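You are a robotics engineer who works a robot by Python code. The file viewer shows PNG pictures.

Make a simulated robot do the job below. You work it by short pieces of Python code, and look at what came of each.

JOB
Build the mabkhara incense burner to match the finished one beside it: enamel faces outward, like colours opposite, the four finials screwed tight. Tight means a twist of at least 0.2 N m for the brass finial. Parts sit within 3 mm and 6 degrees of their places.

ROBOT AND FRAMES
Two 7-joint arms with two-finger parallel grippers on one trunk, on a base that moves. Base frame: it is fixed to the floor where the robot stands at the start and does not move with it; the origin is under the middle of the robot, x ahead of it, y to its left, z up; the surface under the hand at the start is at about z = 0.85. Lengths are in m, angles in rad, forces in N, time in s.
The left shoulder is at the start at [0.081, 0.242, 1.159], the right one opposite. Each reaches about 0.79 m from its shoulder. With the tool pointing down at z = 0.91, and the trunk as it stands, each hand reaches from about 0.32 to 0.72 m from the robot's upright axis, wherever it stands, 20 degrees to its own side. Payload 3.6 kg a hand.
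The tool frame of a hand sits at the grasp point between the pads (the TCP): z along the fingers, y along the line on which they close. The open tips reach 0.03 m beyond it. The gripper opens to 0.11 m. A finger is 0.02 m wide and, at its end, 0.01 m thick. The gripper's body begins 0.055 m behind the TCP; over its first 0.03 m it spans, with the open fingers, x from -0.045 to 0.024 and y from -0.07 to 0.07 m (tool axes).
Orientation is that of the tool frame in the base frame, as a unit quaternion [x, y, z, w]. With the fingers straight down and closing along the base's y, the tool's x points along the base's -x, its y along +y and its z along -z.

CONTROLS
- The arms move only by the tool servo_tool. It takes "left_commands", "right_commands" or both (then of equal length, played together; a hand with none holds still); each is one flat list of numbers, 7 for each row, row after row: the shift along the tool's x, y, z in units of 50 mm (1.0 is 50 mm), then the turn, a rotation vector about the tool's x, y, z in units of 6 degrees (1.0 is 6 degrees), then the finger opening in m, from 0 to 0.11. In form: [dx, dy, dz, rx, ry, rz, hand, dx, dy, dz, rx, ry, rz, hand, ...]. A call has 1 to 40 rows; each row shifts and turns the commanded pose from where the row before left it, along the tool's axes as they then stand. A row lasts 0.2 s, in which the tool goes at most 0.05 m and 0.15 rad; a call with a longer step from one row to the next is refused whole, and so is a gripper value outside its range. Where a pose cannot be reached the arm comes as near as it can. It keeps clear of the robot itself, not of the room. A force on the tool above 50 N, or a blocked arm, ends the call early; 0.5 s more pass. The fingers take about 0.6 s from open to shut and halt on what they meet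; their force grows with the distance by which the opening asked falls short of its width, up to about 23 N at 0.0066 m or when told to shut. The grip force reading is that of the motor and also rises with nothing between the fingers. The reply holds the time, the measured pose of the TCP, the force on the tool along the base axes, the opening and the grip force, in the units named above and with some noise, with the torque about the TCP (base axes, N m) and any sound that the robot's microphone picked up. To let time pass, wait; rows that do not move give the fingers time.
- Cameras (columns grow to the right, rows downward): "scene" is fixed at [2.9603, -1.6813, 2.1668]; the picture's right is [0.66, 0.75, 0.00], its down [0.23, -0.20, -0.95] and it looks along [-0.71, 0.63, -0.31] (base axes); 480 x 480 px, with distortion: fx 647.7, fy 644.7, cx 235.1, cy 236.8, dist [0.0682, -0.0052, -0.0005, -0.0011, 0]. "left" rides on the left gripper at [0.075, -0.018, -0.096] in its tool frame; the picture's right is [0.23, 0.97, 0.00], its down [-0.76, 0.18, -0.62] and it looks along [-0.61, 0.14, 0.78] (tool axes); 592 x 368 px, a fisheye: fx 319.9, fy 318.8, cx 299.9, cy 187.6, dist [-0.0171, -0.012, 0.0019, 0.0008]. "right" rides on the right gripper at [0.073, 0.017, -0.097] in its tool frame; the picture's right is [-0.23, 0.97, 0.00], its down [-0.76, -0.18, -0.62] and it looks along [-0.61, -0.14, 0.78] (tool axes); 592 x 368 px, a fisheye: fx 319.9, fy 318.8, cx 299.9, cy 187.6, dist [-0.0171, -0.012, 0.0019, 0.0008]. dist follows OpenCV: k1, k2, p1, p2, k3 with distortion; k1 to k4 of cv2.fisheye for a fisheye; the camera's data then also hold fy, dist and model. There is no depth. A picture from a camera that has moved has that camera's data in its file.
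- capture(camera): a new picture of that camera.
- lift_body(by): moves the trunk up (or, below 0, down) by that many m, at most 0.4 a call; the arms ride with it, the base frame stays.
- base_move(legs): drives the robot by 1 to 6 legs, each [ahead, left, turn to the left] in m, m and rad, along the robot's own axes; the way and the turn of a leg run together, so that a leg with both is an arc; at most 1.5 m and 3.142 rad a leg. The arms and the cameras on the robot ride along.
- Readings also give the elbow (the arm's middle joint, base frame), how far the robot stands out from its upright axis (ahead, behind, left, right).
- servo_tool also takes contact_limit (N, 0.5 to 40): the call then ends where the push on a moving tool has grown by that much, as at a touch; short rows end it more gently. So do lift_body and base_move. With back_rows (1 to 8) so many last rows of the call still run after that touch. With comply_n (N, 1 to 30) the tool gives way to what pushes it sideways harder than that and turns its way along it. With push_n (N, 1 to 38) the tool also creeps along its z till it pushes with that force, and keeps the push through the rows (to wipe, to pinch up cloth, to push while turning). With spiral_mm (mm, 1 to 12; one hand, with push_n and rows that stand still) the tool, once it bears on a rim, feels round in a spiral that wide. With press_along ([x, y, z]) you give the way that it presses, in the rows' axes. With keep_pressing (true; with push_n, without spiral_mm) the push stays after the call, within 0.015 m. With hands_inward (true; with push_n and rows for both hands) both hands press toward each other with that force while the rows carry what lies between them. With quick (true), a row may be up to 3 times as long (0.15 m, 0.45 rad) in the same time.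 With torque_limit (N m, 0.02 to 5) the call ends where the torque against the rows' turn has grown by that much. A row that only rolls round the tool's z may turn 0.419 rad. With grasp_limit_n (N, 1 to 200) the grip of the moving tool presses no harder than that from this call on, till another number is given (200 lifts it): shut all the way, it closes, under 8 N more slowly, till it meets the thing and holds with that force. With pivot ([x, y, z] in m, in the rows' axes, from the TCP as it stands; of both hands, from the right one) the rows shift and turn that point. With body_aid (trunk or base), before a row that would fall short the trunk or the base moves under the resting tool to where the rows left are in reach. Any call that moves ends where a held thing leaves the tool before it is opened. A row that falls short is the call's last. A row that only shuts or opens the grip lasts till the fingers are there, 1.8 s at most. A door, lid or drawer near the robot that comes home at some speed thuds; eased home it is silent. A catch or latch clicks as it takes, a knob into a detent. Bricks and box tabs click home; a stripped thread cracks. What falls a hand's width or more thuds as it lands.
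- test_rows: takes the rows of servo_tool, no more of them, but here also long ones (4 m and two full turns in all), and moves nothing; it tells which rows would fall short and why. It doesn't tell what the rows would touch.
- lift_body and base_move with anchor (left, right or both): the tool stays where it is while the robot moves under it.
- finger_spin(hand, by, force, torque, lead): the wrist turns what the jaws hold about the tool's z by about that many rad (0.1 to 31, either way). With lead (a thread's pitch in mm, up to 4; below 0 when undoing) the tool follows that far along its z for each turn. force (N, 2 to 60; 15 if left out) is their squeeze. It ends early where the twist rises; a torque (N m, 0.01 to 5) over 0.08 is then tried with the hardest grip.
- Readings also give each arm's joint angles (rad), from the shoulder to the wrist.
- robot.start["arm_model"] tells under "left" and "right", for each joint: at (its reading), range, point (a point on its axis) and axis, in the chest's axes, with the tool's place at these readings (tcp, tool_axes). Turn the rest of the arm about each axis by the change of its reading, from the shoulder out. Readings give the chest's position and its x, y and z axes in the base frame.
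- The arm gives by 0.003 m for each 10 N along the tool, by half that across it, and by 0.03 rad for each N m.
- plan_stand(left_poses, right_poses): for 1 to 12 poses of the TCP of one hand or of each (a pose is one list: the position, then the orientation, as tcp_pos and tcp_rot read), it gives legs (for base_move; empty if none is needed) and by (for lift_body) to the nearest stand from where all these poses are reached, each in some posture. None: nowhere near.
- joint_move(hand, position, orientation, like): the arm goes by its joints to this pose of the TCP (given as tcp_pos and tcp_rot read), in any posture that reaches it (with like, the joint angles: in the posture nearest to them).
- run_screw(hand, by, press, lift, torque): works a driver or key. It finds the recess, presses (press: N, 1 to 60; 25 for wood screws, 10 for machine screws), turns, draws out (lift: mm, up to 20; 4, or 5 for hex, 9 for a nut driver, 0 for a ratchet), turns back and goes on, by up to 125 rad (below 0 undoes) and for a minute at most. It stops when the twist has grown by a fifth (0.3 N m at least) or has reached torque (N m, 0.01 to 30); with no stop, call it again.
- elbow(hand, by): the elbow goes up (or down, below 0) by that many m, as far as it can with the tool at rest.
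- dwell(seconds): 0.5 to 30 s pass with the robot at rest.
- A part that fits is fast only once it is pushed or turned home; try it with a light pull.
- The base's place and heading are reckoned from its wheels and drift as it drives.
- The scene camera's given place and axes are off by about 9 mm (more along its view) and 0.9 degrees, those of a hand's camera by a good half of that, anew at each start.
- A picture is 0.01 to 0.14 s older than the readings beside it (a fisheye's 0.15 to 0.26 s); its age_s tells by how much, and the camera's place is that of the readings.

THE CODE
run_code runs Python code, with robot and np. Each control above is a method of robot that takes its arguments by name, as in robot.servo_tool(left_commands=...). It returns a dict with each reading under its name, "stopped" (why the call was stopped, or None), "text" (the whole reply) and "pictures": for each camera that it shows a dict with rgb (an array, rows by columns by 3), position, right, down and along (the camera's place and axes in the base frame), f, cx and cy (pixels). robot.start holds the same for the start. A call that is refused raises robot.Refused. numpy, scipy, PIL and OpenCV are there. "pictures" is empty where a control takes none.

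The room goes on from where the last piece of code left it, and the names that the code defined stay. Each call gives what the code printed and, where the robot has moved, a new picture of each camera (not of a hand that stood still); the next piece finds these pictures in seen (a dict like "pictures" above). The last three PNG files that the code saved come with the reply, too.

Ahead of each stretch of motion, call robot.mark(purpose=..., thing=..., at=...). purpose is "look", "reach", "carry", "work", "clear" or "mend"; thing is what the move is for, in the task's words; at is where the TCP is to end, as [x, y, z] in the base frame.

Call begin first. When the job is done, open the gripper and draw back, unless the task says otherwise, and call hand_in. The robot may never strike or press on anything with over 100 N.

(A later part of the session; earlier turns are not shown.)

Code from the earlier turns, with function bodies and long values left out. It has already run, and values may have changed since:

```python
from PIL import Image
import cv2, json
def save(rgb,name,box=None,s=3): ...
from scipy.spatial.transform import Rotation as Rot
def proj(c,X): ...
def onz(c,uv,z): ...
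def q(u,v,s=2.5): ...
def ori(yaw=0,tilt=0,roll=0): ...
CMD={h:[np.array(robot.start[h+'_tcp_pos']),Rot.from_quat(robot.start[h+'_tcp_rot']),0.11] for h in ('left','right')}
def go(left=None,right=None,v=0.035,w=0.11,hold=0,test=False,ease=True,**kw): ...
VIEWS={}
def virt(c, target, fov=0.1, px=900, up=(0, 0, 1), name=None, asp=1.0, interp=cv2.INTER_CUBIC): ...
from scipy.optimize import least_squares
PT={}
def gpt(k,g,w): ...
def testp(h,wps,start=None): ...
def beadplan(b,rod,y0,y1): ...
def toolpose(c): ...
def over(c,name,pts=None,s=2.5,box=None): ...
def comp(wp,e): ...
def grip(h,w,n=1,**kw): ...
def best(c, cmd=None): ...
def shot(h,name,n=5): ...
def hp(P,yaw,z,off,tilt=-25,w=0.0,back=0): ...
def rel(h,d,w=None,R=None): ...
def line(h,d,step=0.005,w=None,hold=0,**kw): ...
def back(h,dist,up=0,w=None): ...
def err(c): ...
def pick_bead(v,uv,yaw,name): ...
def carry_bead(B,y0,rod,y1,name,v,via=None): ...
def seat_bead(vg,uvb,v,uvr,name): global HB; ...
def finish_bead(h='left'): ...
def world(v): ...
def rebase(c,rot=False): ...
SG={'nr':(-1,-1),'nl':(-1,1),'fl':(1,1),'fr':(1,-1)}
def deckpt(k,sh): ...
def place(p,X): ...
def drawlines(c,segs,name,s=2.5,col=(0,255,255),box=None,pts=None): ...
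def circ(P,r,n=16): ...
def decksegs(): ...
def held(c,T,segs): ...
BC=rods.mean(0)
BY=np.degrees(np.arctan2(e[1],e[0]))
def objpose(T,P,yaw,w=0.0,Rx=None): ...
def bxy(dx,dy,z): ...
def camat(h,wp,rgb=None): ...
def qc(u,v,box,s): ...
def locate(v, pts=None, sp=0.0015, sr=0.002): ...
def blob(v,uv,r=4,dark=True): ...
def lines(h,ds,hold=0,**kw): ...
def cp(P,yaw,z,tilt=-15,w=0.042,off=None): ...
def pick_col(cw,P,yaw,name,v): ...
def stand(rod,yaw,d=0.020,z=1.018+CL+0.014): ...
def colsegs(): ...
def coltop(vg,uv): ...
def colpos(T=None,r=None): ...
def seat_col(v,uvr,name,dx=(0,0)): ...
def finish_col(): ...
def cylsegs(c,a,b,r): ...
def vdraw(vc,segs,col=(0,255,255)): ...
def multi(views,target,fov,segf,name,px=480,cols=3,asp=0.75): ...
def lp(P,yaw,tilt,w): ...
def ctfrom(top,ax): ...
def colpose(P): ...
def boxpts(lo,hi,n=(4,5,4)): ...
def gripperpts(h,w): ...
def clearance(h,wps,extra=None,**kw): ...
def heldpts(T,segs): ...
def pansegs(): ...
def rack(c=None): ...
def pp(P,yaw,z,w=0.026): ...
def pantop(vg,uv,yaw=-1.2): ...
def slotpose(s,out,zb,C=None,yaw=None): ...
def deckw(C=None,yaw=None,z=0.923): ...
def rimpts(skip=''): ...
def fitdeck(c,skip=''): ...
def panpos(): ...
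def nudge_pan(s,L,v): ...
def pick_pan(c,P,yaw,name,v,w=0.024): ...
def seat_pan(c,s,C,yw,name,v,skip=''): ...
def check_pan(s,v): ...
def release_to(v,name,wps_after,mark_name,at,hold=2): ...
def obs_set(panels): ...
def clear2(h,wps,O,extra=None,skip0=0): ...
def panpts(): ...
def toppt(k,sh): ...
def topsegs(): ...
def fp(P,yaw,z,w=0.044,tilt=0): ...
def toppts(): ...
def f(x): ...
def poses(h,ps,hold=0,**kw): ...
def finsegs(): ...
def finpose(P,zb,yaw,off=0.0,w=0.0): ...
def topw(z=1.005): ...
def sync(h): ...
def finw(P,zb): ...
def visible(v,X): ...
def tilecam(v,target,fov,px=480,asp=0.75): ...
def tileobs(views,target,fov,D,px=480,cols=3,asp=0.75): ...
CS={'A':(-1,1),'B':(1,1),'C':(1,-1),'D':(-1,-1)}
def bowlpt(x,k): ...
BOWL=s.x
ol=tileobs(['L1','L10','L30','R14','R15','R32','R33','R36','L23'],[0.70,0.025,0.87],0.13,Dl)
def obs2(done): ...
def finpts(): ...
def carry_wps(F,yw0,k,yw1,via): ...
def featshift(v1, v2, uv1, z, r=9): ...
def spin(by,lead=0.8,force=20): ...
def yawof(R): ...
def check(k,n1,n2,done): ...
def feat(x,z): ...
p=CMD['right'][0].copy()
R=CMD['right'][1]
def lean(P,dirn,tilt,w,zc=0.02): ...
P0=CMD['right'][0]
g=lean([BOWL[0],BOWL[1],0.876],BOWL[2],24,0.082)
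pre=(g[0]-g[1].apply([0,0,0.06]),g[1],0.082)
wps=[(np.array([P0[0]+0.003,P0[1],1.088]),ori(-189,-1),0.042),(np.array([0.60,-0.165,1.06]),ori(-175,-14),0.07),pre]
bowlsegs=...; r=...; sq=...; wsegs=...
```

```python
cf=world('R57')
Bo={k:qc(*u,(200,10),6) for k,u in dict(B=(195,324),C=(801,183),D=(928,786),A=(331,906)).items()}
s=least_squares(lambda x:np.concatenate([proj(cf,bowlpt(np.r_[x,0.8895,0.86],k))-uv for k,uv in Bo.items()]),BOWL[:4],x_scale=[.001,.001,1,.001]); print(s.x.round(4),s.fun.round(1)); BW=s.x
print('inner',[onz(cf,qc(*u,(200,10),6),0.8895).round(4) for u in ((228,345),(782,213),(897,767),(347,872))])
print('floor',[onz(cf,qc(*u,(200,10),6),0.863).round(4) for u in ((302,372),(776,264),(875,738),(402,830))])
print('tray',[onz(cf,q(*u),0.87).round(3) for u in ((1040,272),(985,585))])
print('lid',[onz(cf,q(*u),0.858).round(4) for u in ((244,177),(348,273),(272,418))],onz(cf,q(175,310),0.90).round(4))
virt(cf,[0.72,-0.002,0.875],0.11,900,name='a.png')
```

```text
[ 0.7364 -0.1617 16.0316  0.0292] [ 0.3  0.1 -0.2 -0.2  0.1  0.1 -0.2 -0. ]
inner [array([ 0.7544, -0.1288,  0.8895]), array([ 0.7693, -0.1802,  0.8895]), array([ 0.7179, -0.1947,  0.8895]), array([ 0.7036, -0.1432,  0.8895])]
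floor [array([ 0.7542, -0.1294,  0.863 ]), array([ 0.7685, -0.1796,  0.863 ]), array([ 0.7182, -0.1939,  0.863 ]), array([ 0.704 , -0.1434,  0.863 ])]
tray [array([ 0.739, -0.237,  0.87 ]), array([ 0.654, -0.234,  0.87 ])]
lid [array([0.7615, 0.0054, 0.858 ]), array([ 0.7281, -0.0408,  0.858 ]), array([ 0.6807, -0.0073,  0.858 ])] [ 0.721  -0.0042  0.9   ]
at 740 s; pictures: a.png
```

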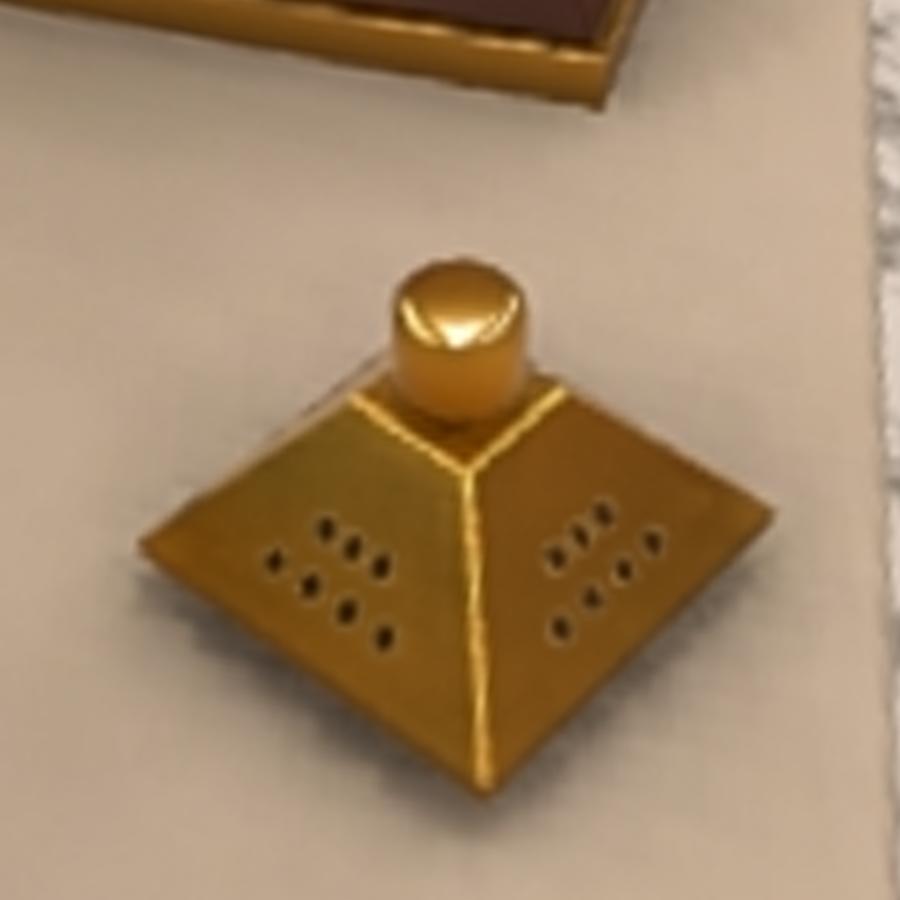

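```python
rebase(VIEWS['R57'])
g=lean([BW[0],BW[1],0.8765],BW[2],24,0.076)
def bowlpts_tool(gp,P,yaw):
    X=np.vstack(wsegs(bowlsegs(),P,yaw)); return gp[1].inv().apply(X-gp[0])
EX=bowlpts_tool(g,[BW[0],BW[1],0.849],BW[2])
def bowlat(P,yaw,zfoot,w=0.0): return lean([P[0],P[1],zfoot+0.8765-0.849],yaw,24,w)
wps=[bowlat([BW[0]-0.004,BW[1]],BW[2],0.885),bowlat([0.62,-0.135],13,1.035),bowlat([0.50,-0.105],9,1.068),bowlat([BC[0]+0.004,BC[1]],BY,1.058),bowlat(BC,BY,1.014)]
sv=list(CMD['right']); CMD['right']=[g[0],g[1],0.058]
clear2('right',[(a,b,0.058) for a,b,_ in wps],obs2(['nr','fl','nl','fr']),extra=EX); r=go(right=wps,v=0.028,test=True); CMD['right']=sv
if 'short' not in r['text']:
    r=go(right=[g],v=0.02,hold=1)
    r=grip('right',0.0,3)
    print(r['text'].split('right_tcp_pos')[1][:200])
    c=shot('right','R58'); cf=world('R58')
    drawlines(cf,wsegs(bowlsegs()[:2],[BW[0],BW[1],0.849],BW[2]),'a.png',s=2.5)
    save(c['rgb'],'b.png',box=(180,50,420,260),s=5)
```

```text
{'body': (8, 0.99), 'fin_nr': (9, 0.99), 'fin_nl': (9, 0.99), 'fin_fl': (8, 0.96), 'fin_fr': (8, 0.96)}
18 every row is in reach
right p [ 0.7277 -0.1648  0.8954] err mm [-0.8 -0.9  0.6] deg [ 0.03 -0.11 -0.05] F [-0.5, -0.2, -0.1] T [0.0, -0.02, -0.02] w 0.076 g 0.1
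t 741.5 stopped None
  >> right joints allow a turn about the tool's z of: [3.142, -2.967]
right p [ 0.7277 -0.1646  0.8958] err mm [-0.8 -0.7  1. ] deg [0.1  0.01 0.08] F [-1.5, -0.1, 1.5] T [0.06, -0.02, -0.01] w 0.0577 g 23.3
t 742.9 stopped None
  >> right joints allow a turn about the tool's z of: [3.142, -2.967]
: [0.7277, -0.1646, 0.8958]
right_tcp_rot: [0.969, 0.137, 0.206, -0.03]
right_contact_force: [-1.5, -0.1, 1.5]
right_mean force: [-0.15, 0.11, 0.42]
right_ft_torque: [0.06, -0.02, -0.01]
right_gripper
R58 pose-cmd mm [-1.2  0.2  1.1] deg [ 0.14 -0.01 -0.05]
at 743 s; pictures: scene, right, a.png, b.png
```

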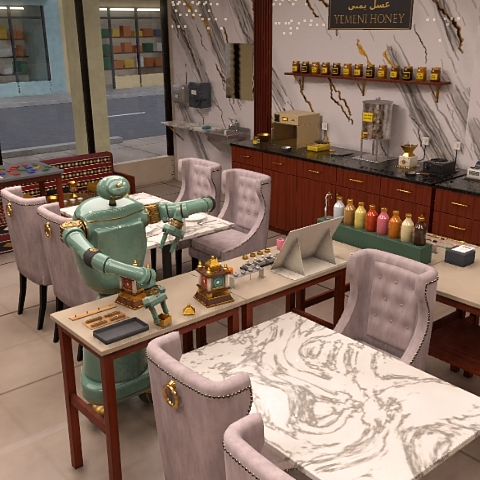

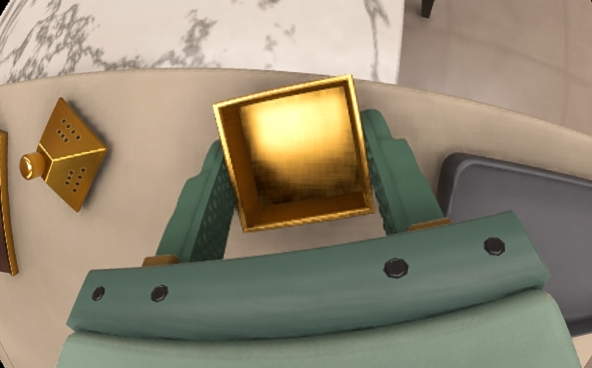

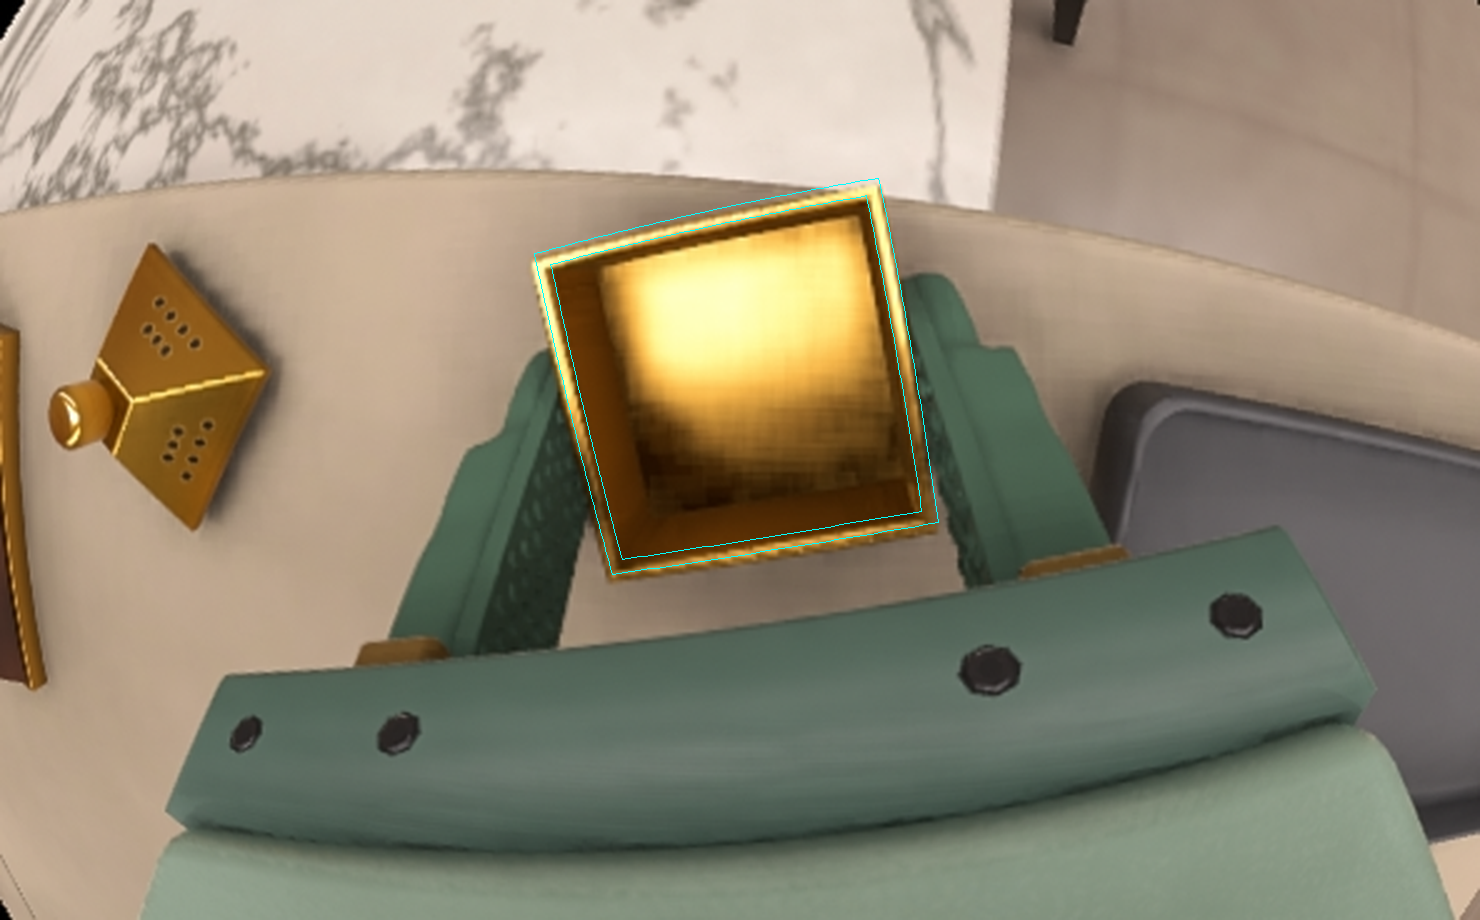

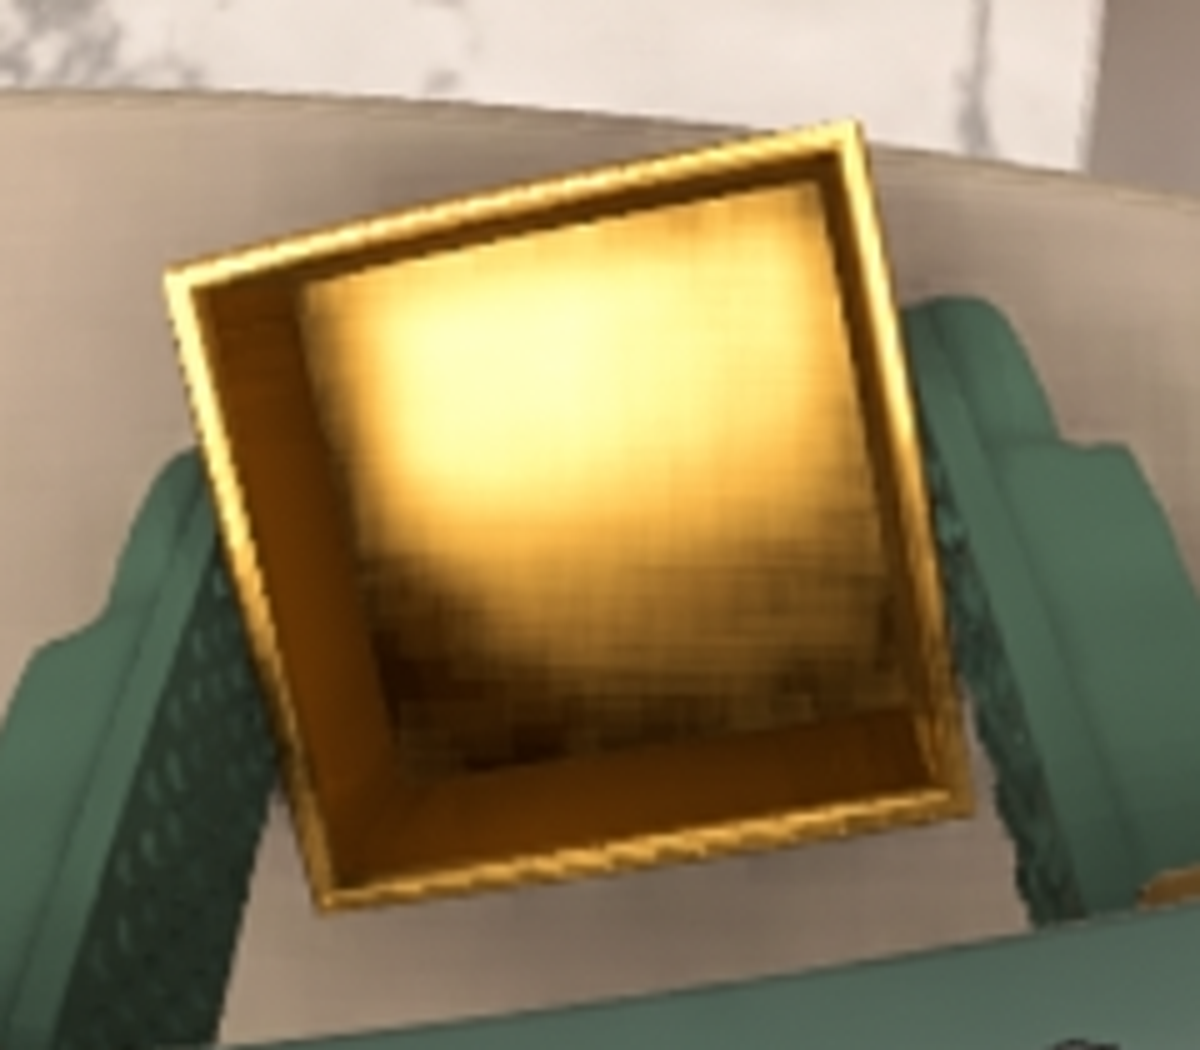

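```python
cf=world('R58')
Bo={k:qc(*u,(180,50),5) for k,u in dict(B=(163,269),C=(860,116),D=(975,813),A=(317,914)).items()}
s=least_squares(lambda x:np.concatenate([proj(cf,bowlpt(np.r_[x[:3],0.029,x[3],0.86],k))-uv for k,uv in Bo.items()]),[BW[0],BW[1],BW[2],0.8895],x_scale=[.001,.001,1,.001]); print(s.x.round(4),s.fun.round(1))
Rb=Rot.from_euler('z',s.x[2],degrees=True)
TB=(cf['R'].inv().apply(np.array([s.x[0],s.x[1],s.x[3]-0.0405])-cf['P']),cf['R'].inv()*Rb)
print(TB[0],TB[1].as_euler('xyz',degrees=True))
rebase(VIEWS['R58'])
def bowlat(P,yaw,zfoot,w=0.0): return objpose(TB,[P[0],P[1],zfoot],yaw,w)
wps=[bowlat([BW[0]-0.004,BW[1]],BW[2],0.885),bowlat([0.62,-0.135],13,1.037),bowlat([0.50,-0.105],9,1.072),bowlat([BC[0]+0.003,BC[1]],BY,1.060),bowlat(BC,BY,1.014)]
EX=TB[0]+TB[1].apply(np.vstack(bowlsegs()))
sv=CMD['right'][2]; CMD['right'][2]=0.058
clear2('right',[(a,b,0.058) for a,b,_ in wps],obs2(['nr','fl','nl','fr']),extra=EX); CMD['right'][2]=0.0
robot.mark(purpose='carry',thing='brass bowl into the square hole of the top plate',at=bowlat(BC,BY,0.994)[0].tolist())
r=go(right=wps[:4]+[bowlat(BC,BY,1.040),wps[4]],v=0.022,hold=3)
print(r['text'].split('right_tcp_pos')[1][:200])
c=shot('right','R59'); cf=world('R59')
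drawlines(cf,held(cf,TB,bowlsegs()[:2])+sum([finw(PT['rt_'+j],1.005)[-1:] for j in SG],[])+topw(1.005),'a.png',s=2.5)
c=shot('left','L45'); cl=world('L45')
vc=virt(cl,bxy(0,0,1.02),0.15,1100,asp=0.8)
Image.fromarray(vdraw(vc,held(cf,TB,bowlsegs())+topw(1.005))).save('b.png')
Image.fromarray(vc['rgb']).save('c.png')
```

```text
[ 0.7352 -0.1614 15.7586  0.8897] [-0.2 -0.3 -0.2  0.3  0.1  0.1  0.2  0. ]
[-0.0116  0.0001  0.0459] [179.7699 -24.0506   0.2489]
{'body': (8, 0.99), 'fin_nr': (9, 0.99), 'fin_nl': (9, 0.99), 'fin_fl': (8, 0.96), 'fin_fr': (8, 0.96)}
right p [ 0.426  -0.1077  1.0597] err mm [-1.6  0.6 -1. ] deg [-0.18 -0.17  0.13] F [-0.1, -0.8, -1.8] T [-0.01, -0.01, 0.0] w 0.0577 g 23.1
t 748.2 stopped None
  >> right joints allow a turn about the tool's z of: [2.443, -4.189]
: [0.426, -0.1077, 1.0597]
right_tcp_rot: [0.975, 0.073, 0.209, -0.015]
right_contact_force: [-0.1, -0.8, -1.8]
right_mean force: [-0.31, -0.26, -1.57]
right_ft_torque: [-0.01, -0.01, 0.0]
right_gripp
R59 pose-cmd mm [-1.8 -0.2 -1. ] deg [-0.1  -0.22  0.12]
L45 pose-cmd mm [ 0.5  0.4 -1.7] deg [-0.16 -0.24 -0.07]
at 748 s; pictures: scene, right, a.png, b.png, c.png
```

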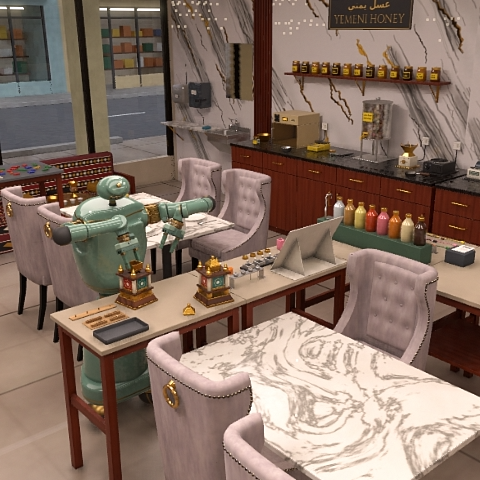

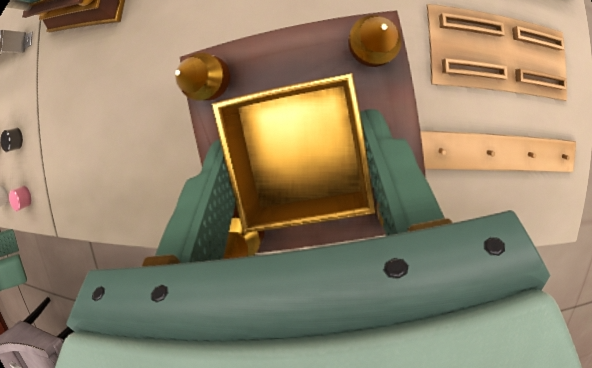

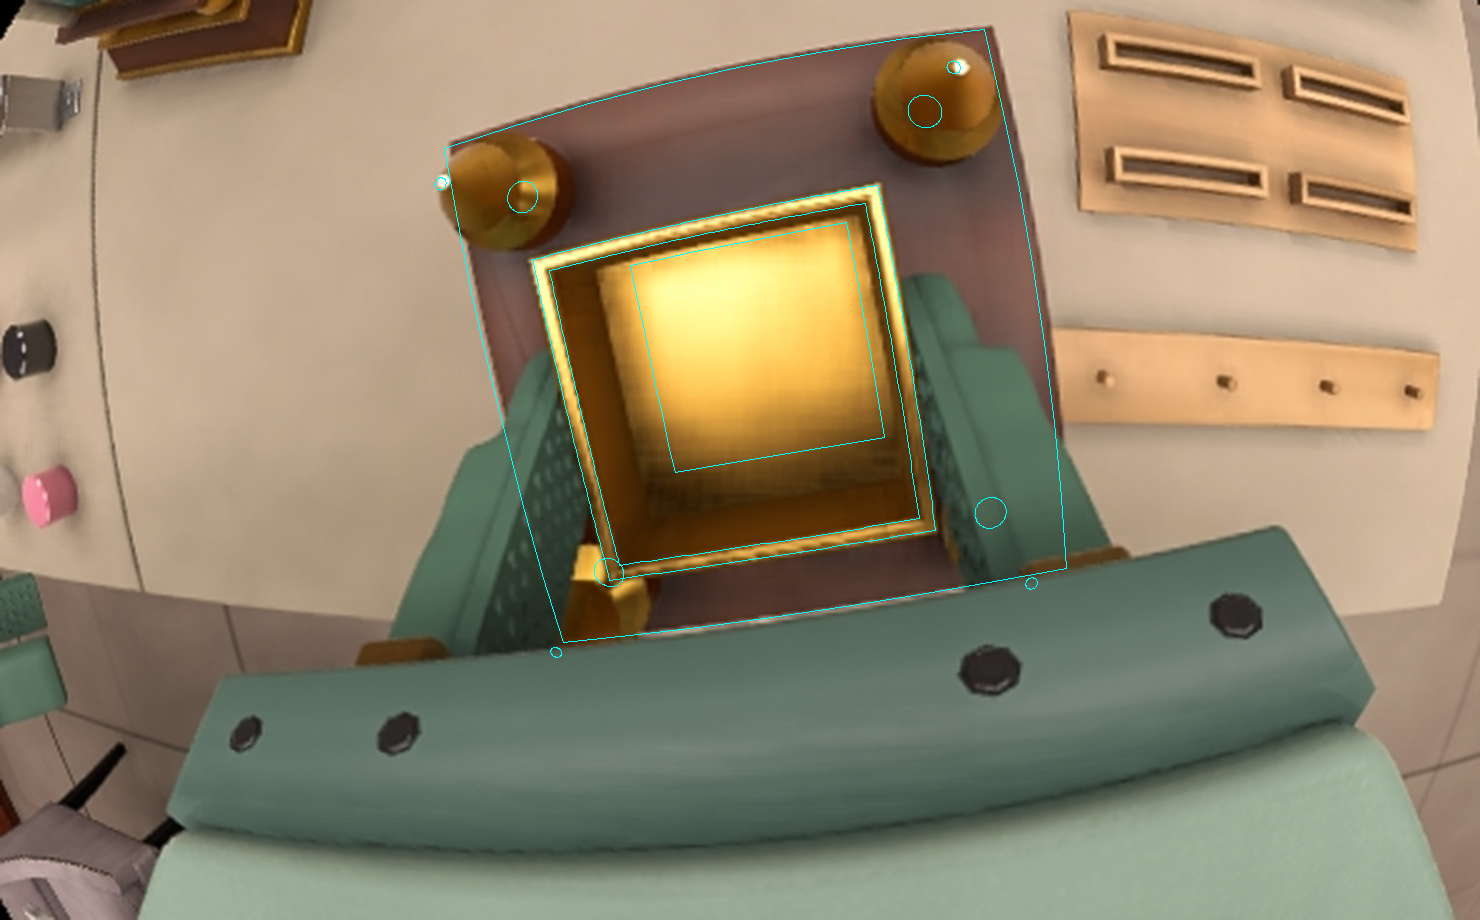

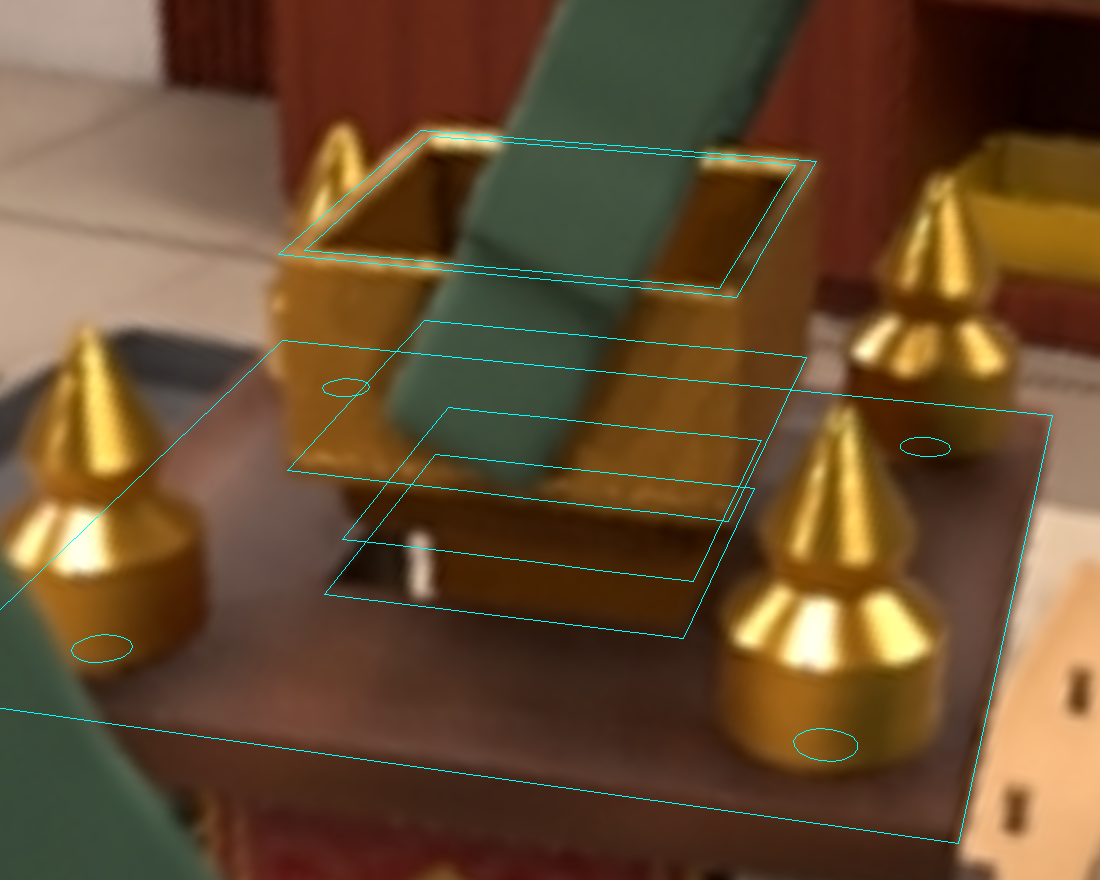

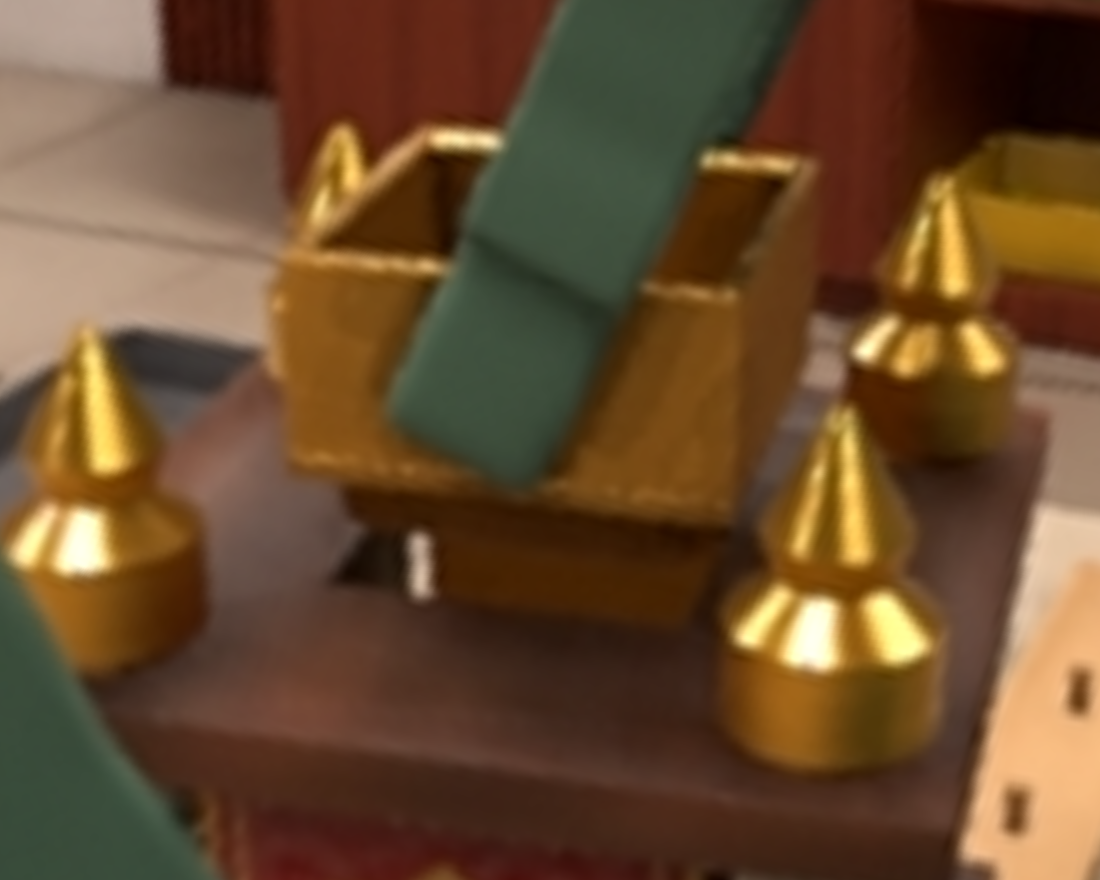

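```python
cf=world('R59')
vc=virt(cf,bxy(0,0,1.005),0.17,1200,up=(1,0.144,0),name='a.png')
def ortho(c,z,half=0.08,res=0.00014,C=None,yaw=BY):
    C=BC if C is None else C
    g=np.arange(-half,half,res); U,V=np.meshgrid(g,g)
    L=np.stack([-V,-U,np.zeros_like(U)],-1); X=L@Rot.from_euler('z',yaw,degrees=True).as_matrix().T+[C[0],C[1],z]
    uv=proj(c,X).astype(np.float32); return cv2.remap(c['rgb'],uv[...,0],uv[...,1],cv2.INTER_CUBIC),g
im,g=ortho(cf,1.005); Image.fromarray(im).save('a.png')
def edge(im,g,axis,lo,hi,span):
    # strongest step across axis (0: local x, 1: local y) between lo and hi, averaged over span
    f=im.astype(float).sum(2); 
    if axis==1: f=f.T
    i=(-g>=lo)&(-g<=hi); j=(-g>=span[0])&(-g<=span[1])
    p=f[i][:,j].mean(1); d=np.abs(np.gradient(p)); return round(float(-g[i][d.argmax()])*1e3,2)
print('far',[edge(im,g,0,0.06,0.07,sp) for sp in ((0.015,0.028),(-0.006,0.006),(-0.028,-0.015))])
print('near',[edge(im,g,0,-0.066,-0.06,sp) for sp in ((0.01,0.025),(-0.025,-0.01))])
print('left',[edge(im,g,1,0.058,0.07,sp) for sp in ((0.018,0.026),(0.005,0.015))])
print('right',[edge(im,g,1,-0.07,-0.058,sp) for sp in ((0.018,0.026),(0.0,0.01),(-0.02,-0.01))])
Pb=cf['P']+cf['R'].apply(TB[0]); Rb=cf['R']*TB[1]
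print('bowl local mm',Rot.from_euler('z',-BY,degrees=True).apply(Pb-[BC[0],BC[1],1.005]).round(4)*1e3,Rb.as_euler('xyz',degrees=True))
# the hole against the plate's outer edges, from an earlier picture
c2=world('R53'); im2,g=ortho(c2,1.005); Image.fromarray(im2).save('b.png')
print('R53 hole far',edge(im2,g,0,0.02,0.028,(-0.015,0.005)),'near',edge(im2,g,0,-0.028,-0.02,(-0.015,0.015)),'right',edge(im2,g,1,-0.028,-0.02,(-0.015,0.015)),'left',edge(im2,g,1,0.02,0.028,(-0.02,-0.005)))
print('R53 plate far',edge(im2,g,0,0.06,0.068,(-0.04,-0.01)),'near',edge(im2,g,0,-0.068,-0.06,(-0.02,0.02)),'right',edge(im2,g,1,-0.068,-0.06,(-0.02,0.01)))
```

```text
far [64.88, 64.74, 64.6]
near [-63.36, -63.5]
left [62.5, 62.64]
right [-65.74, -65.74, -65.6]
bowl local mm [-1.7 -0.   8. ] [-0.1292 -0.2     8.3107]
R53 hole far 23.72 near -24.86 right -24.86 left 24.14
R53 plate far 67.96 near -64.2 right -64.34
at 748 s; pictures: a.png, b.png
```

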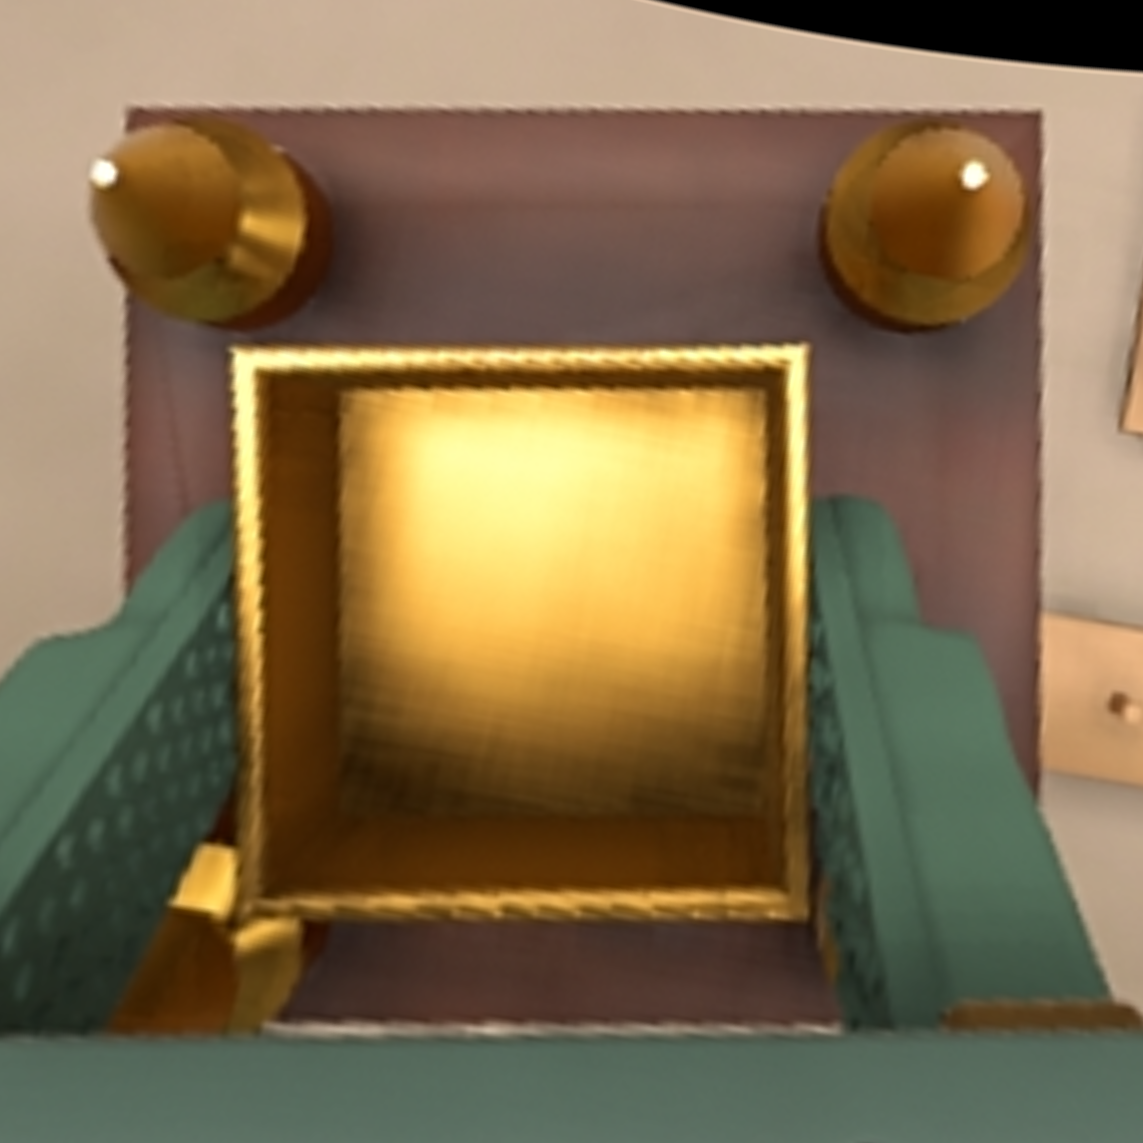

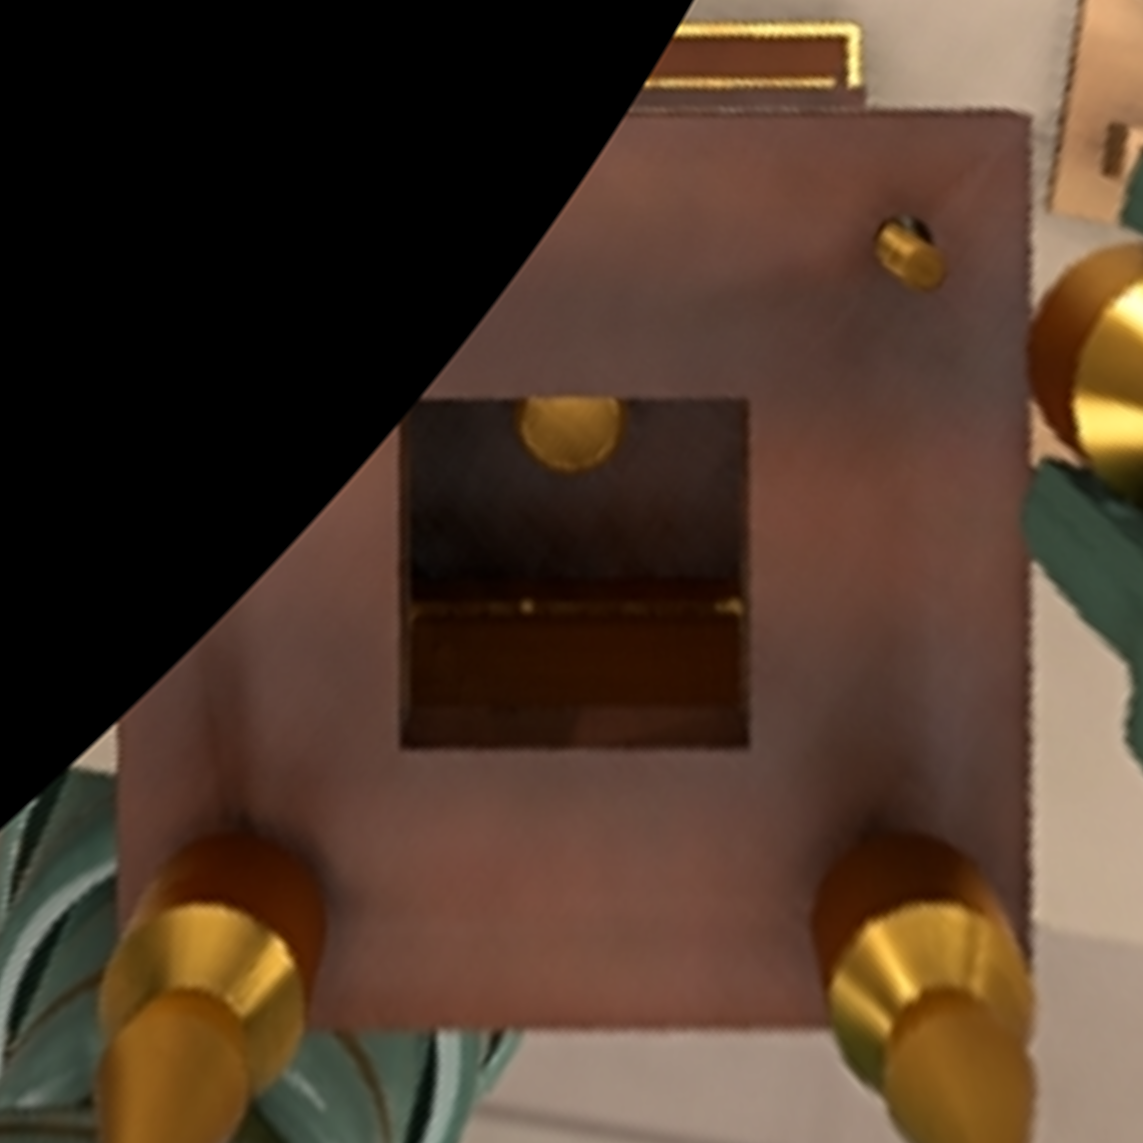

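```python
dR=Rot.from_euler('z',-0.5,degrees=True)
p0,R0=CMD['right'][0].copy(),CMD['right'][1]
cB=p0+R0.apply(TB[0]); R1=dR*R0
p1=cB+[0.0025,-0.00126,0]-R1.apply(TB[0])
ps=[(p0+(p1-p0)*0.6+[0,0,-0.0015],R1,0.0),(p1+[0,0,-0.0035],R1,0.0)]+[(p1+[0,0,-0.0035-0.0015*(i+1)],R1,0.0) for i in range(13)]
r=poses('right',ps,hold=2,contact_limit=6)
print(r['text'].split('right_tcp_pos')[1][:200])
c=shot('right','R60'); cf=world('R60')
Pb=cf['P']+cf['R'].apply(TB[0]); Rb=cf['R']*TB[1]
print('bowl local mm',Rot.from_euler('z',-BY,degrees=True).apply(Pb-[BC[0],BC[1],1.005]).round(4)*1e3,Rb.as_euler('xyz',degrees=True))
drawlines(cf,held(cf,TB,bowlsegs()[:2])+topw(1.005),'a.png',s=2.5)
c=shot('left','L46'); cl=world('L46')
vc=virt(cl,bxy(0,0,1.02),0.15,1100,asp=0.8,name='c.png')
```

```text
right p [ 0.4298 -0.1087  1.0426] err mm [-0.3  0.8  4.9] deg [-0.   -0.04  0.32] F [-0.9, 0.1, -1.2] T [0.01, 0.05, 0.06] w 0.0577 g 23.3
t 751.5 stopped stopped in row 14 (right hand): the force on the tool changed by as much as was asked; the commanded pose now lies on the row's line, as far along as the tool got
  >> right joints allow a turn about the tool's z of: [2.443, -4.189] | stopped in row 14 (right hand): the force on the tool changed by as much as was asked; the commanded pose now lies on the row's line, as far along as the tool got
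: [0.4298, -0.1087, 1.0426]
right_tcp_rot: [0.975, 0.07, 0.208, -0.016]
right_contact_force: [-0.9, 0.1, -1.2]
right_ft_torque: [0.01, 0.05, 0.06]
right_gripper_width: 0.0577
right_gripper_force: 23.3
R60 pose-cmd mm [ 0.5 -0.  -0.8] deg [-0.03 -0.11  0.28]
bowl local mm [ 2.7 -0.8 -9.8] [-0.0408 -0.1026  7.9769]
L46 pose-cmd mm [ 0.4  0.4 -1.7] deg [-0.16 -0.24 -0.07]
at 751 s; pictures: scene, right, a.png, c.png
```

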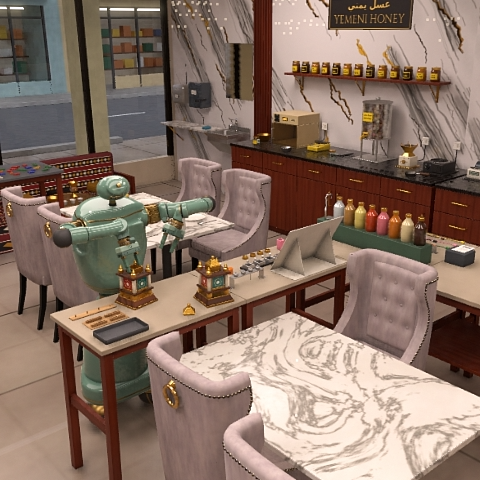

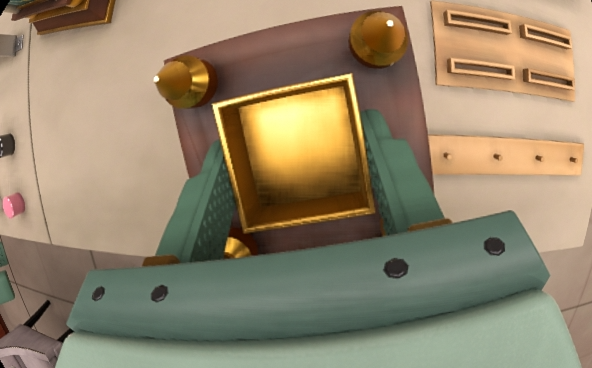

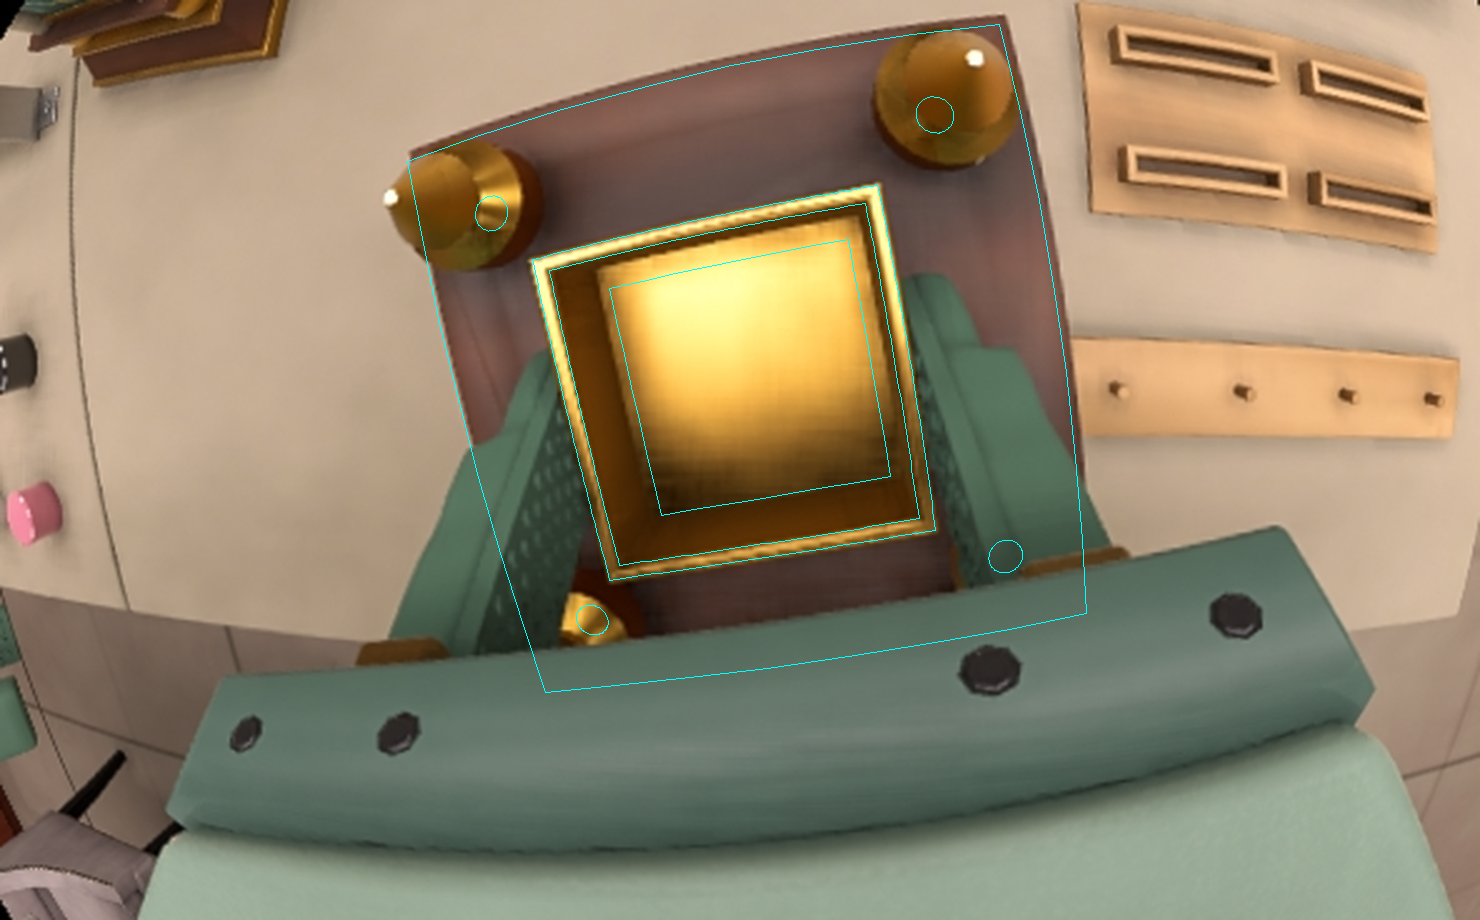

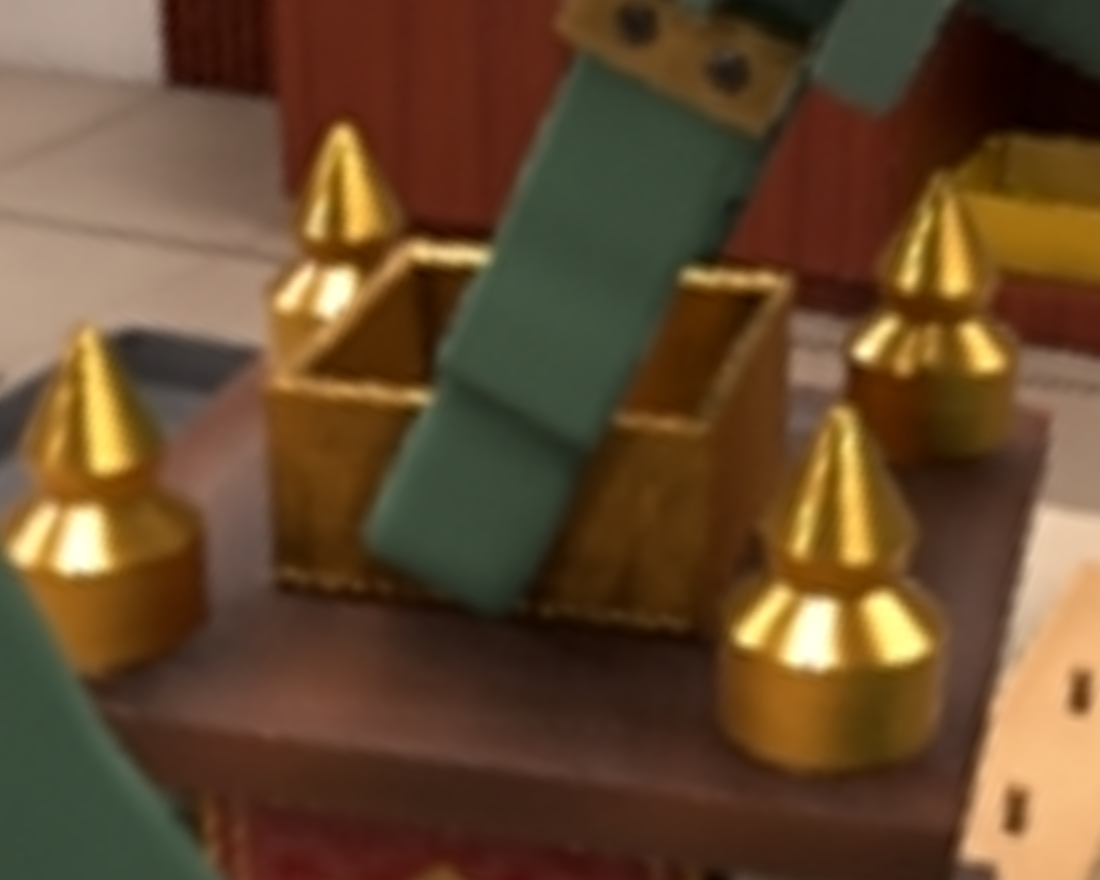

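```python
def lidpt(x,k):
    cx,cy,yw,h,zb,ht,zt,zk=x
    if k=='T': return np.array([cx,cy,zk])
    s=CS[k[0]]; top=k.endswith('t'); hh=ht if top else h
    return np.array([cx,cy,zt if top else zb])+Rot.from_euler('z',yw,degrees=True).apply([s[0]*hh,s[1]*hh,0])
vc57=virt(world('R57'),[0.72,-0.002,0.875],0.11,900)
vc58=virt(world('R58'),[0.72,-0.002,0.875],0.11,900,name='a.png')
o=[(vc57,k,np.array(u,float),3.0) for k,u in dict(A=(139,543),D=(485,790),C=(775,513),At=(350,397),Dt=(468,471),Ct=(566,389),T=(461,298)).items()]
c58=world('R58')
o+=[(c58,k,q(*u),0.5) for k,u in dict(C=(151,245),D=(266,373),A=(194,529),Ct=(100,361),Dt=(132,401),At=(114,452),T=(66,415)).items()]
o+=[(vc,k,uv,3.5) for v,vc,k,uv in ol if v in ('R15','R32','R33','R14','L1','L30')]
s=least_squares(lambda x:np.concatenate([(proj(c,lidpt(x,k))-uv)/sg for c,k,uv,sg in o]),[0.72,-0.002,54,0.029,0.858,0.009,0.884,0.90],x_scale=[.001,.001,1,.001,.001,.001,.001,.001],loss='soft_l1')
LID=s.x; print(LID.round(4)); print(s.fun.round(1))
def lidsegs(x=None):
    x=LID if x is None else x
    return [sq(x[3],x[4]-0.849),sq(x[5],x[6]-0.849),circ([0,0,x[7]-0.849-0.002],0.0075,20),circ([0,0,x[6]-0.849+0.003],0.0075,20)]
multi(['R57','R58','R15','R33','L30','L1'],[0.72,-0.002,0.875],0.10,lambda c:wsegs(lidsegs(),[LID[0],LID[1],0.849],LID[2]),'b.png',asp=0.9)
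```

```text
[ 0.7207 -0.0009 54.0381  0.0287  0.8584  0.0087  0.883   0.8984]
[-0.5  2.1 -1.4  2.5 -2.1  0.9  1.1  2.1 -1.5  0.8 -2.7  1.3 -1.6  2.  -1.1 -0.9 -0.5 -2.   0.1 -0.2 -2.3 -2.3 -1.1 -0.2 -0.8  0.8 -3.1  3.  -0.5
  0.2 -0.4 -0.3 -0.6  0.6 -1.2 -0.3 -1.   0.1 -1.1  2.2  1.  -1.5  0.5 -1.4  0.5 -1.1  0.7 -0.3  0.9 -0.7  1.6 -0.3  1.4  0.2  1.4  0.4  1.4 -0.2
 -1.  -0.3 -0.6 -0.9 -0.9  0.9 -1.  -0.8 -0.3 -0.5 -0.6  0.3]
at 751 s; pictures: a.png, b.png
```

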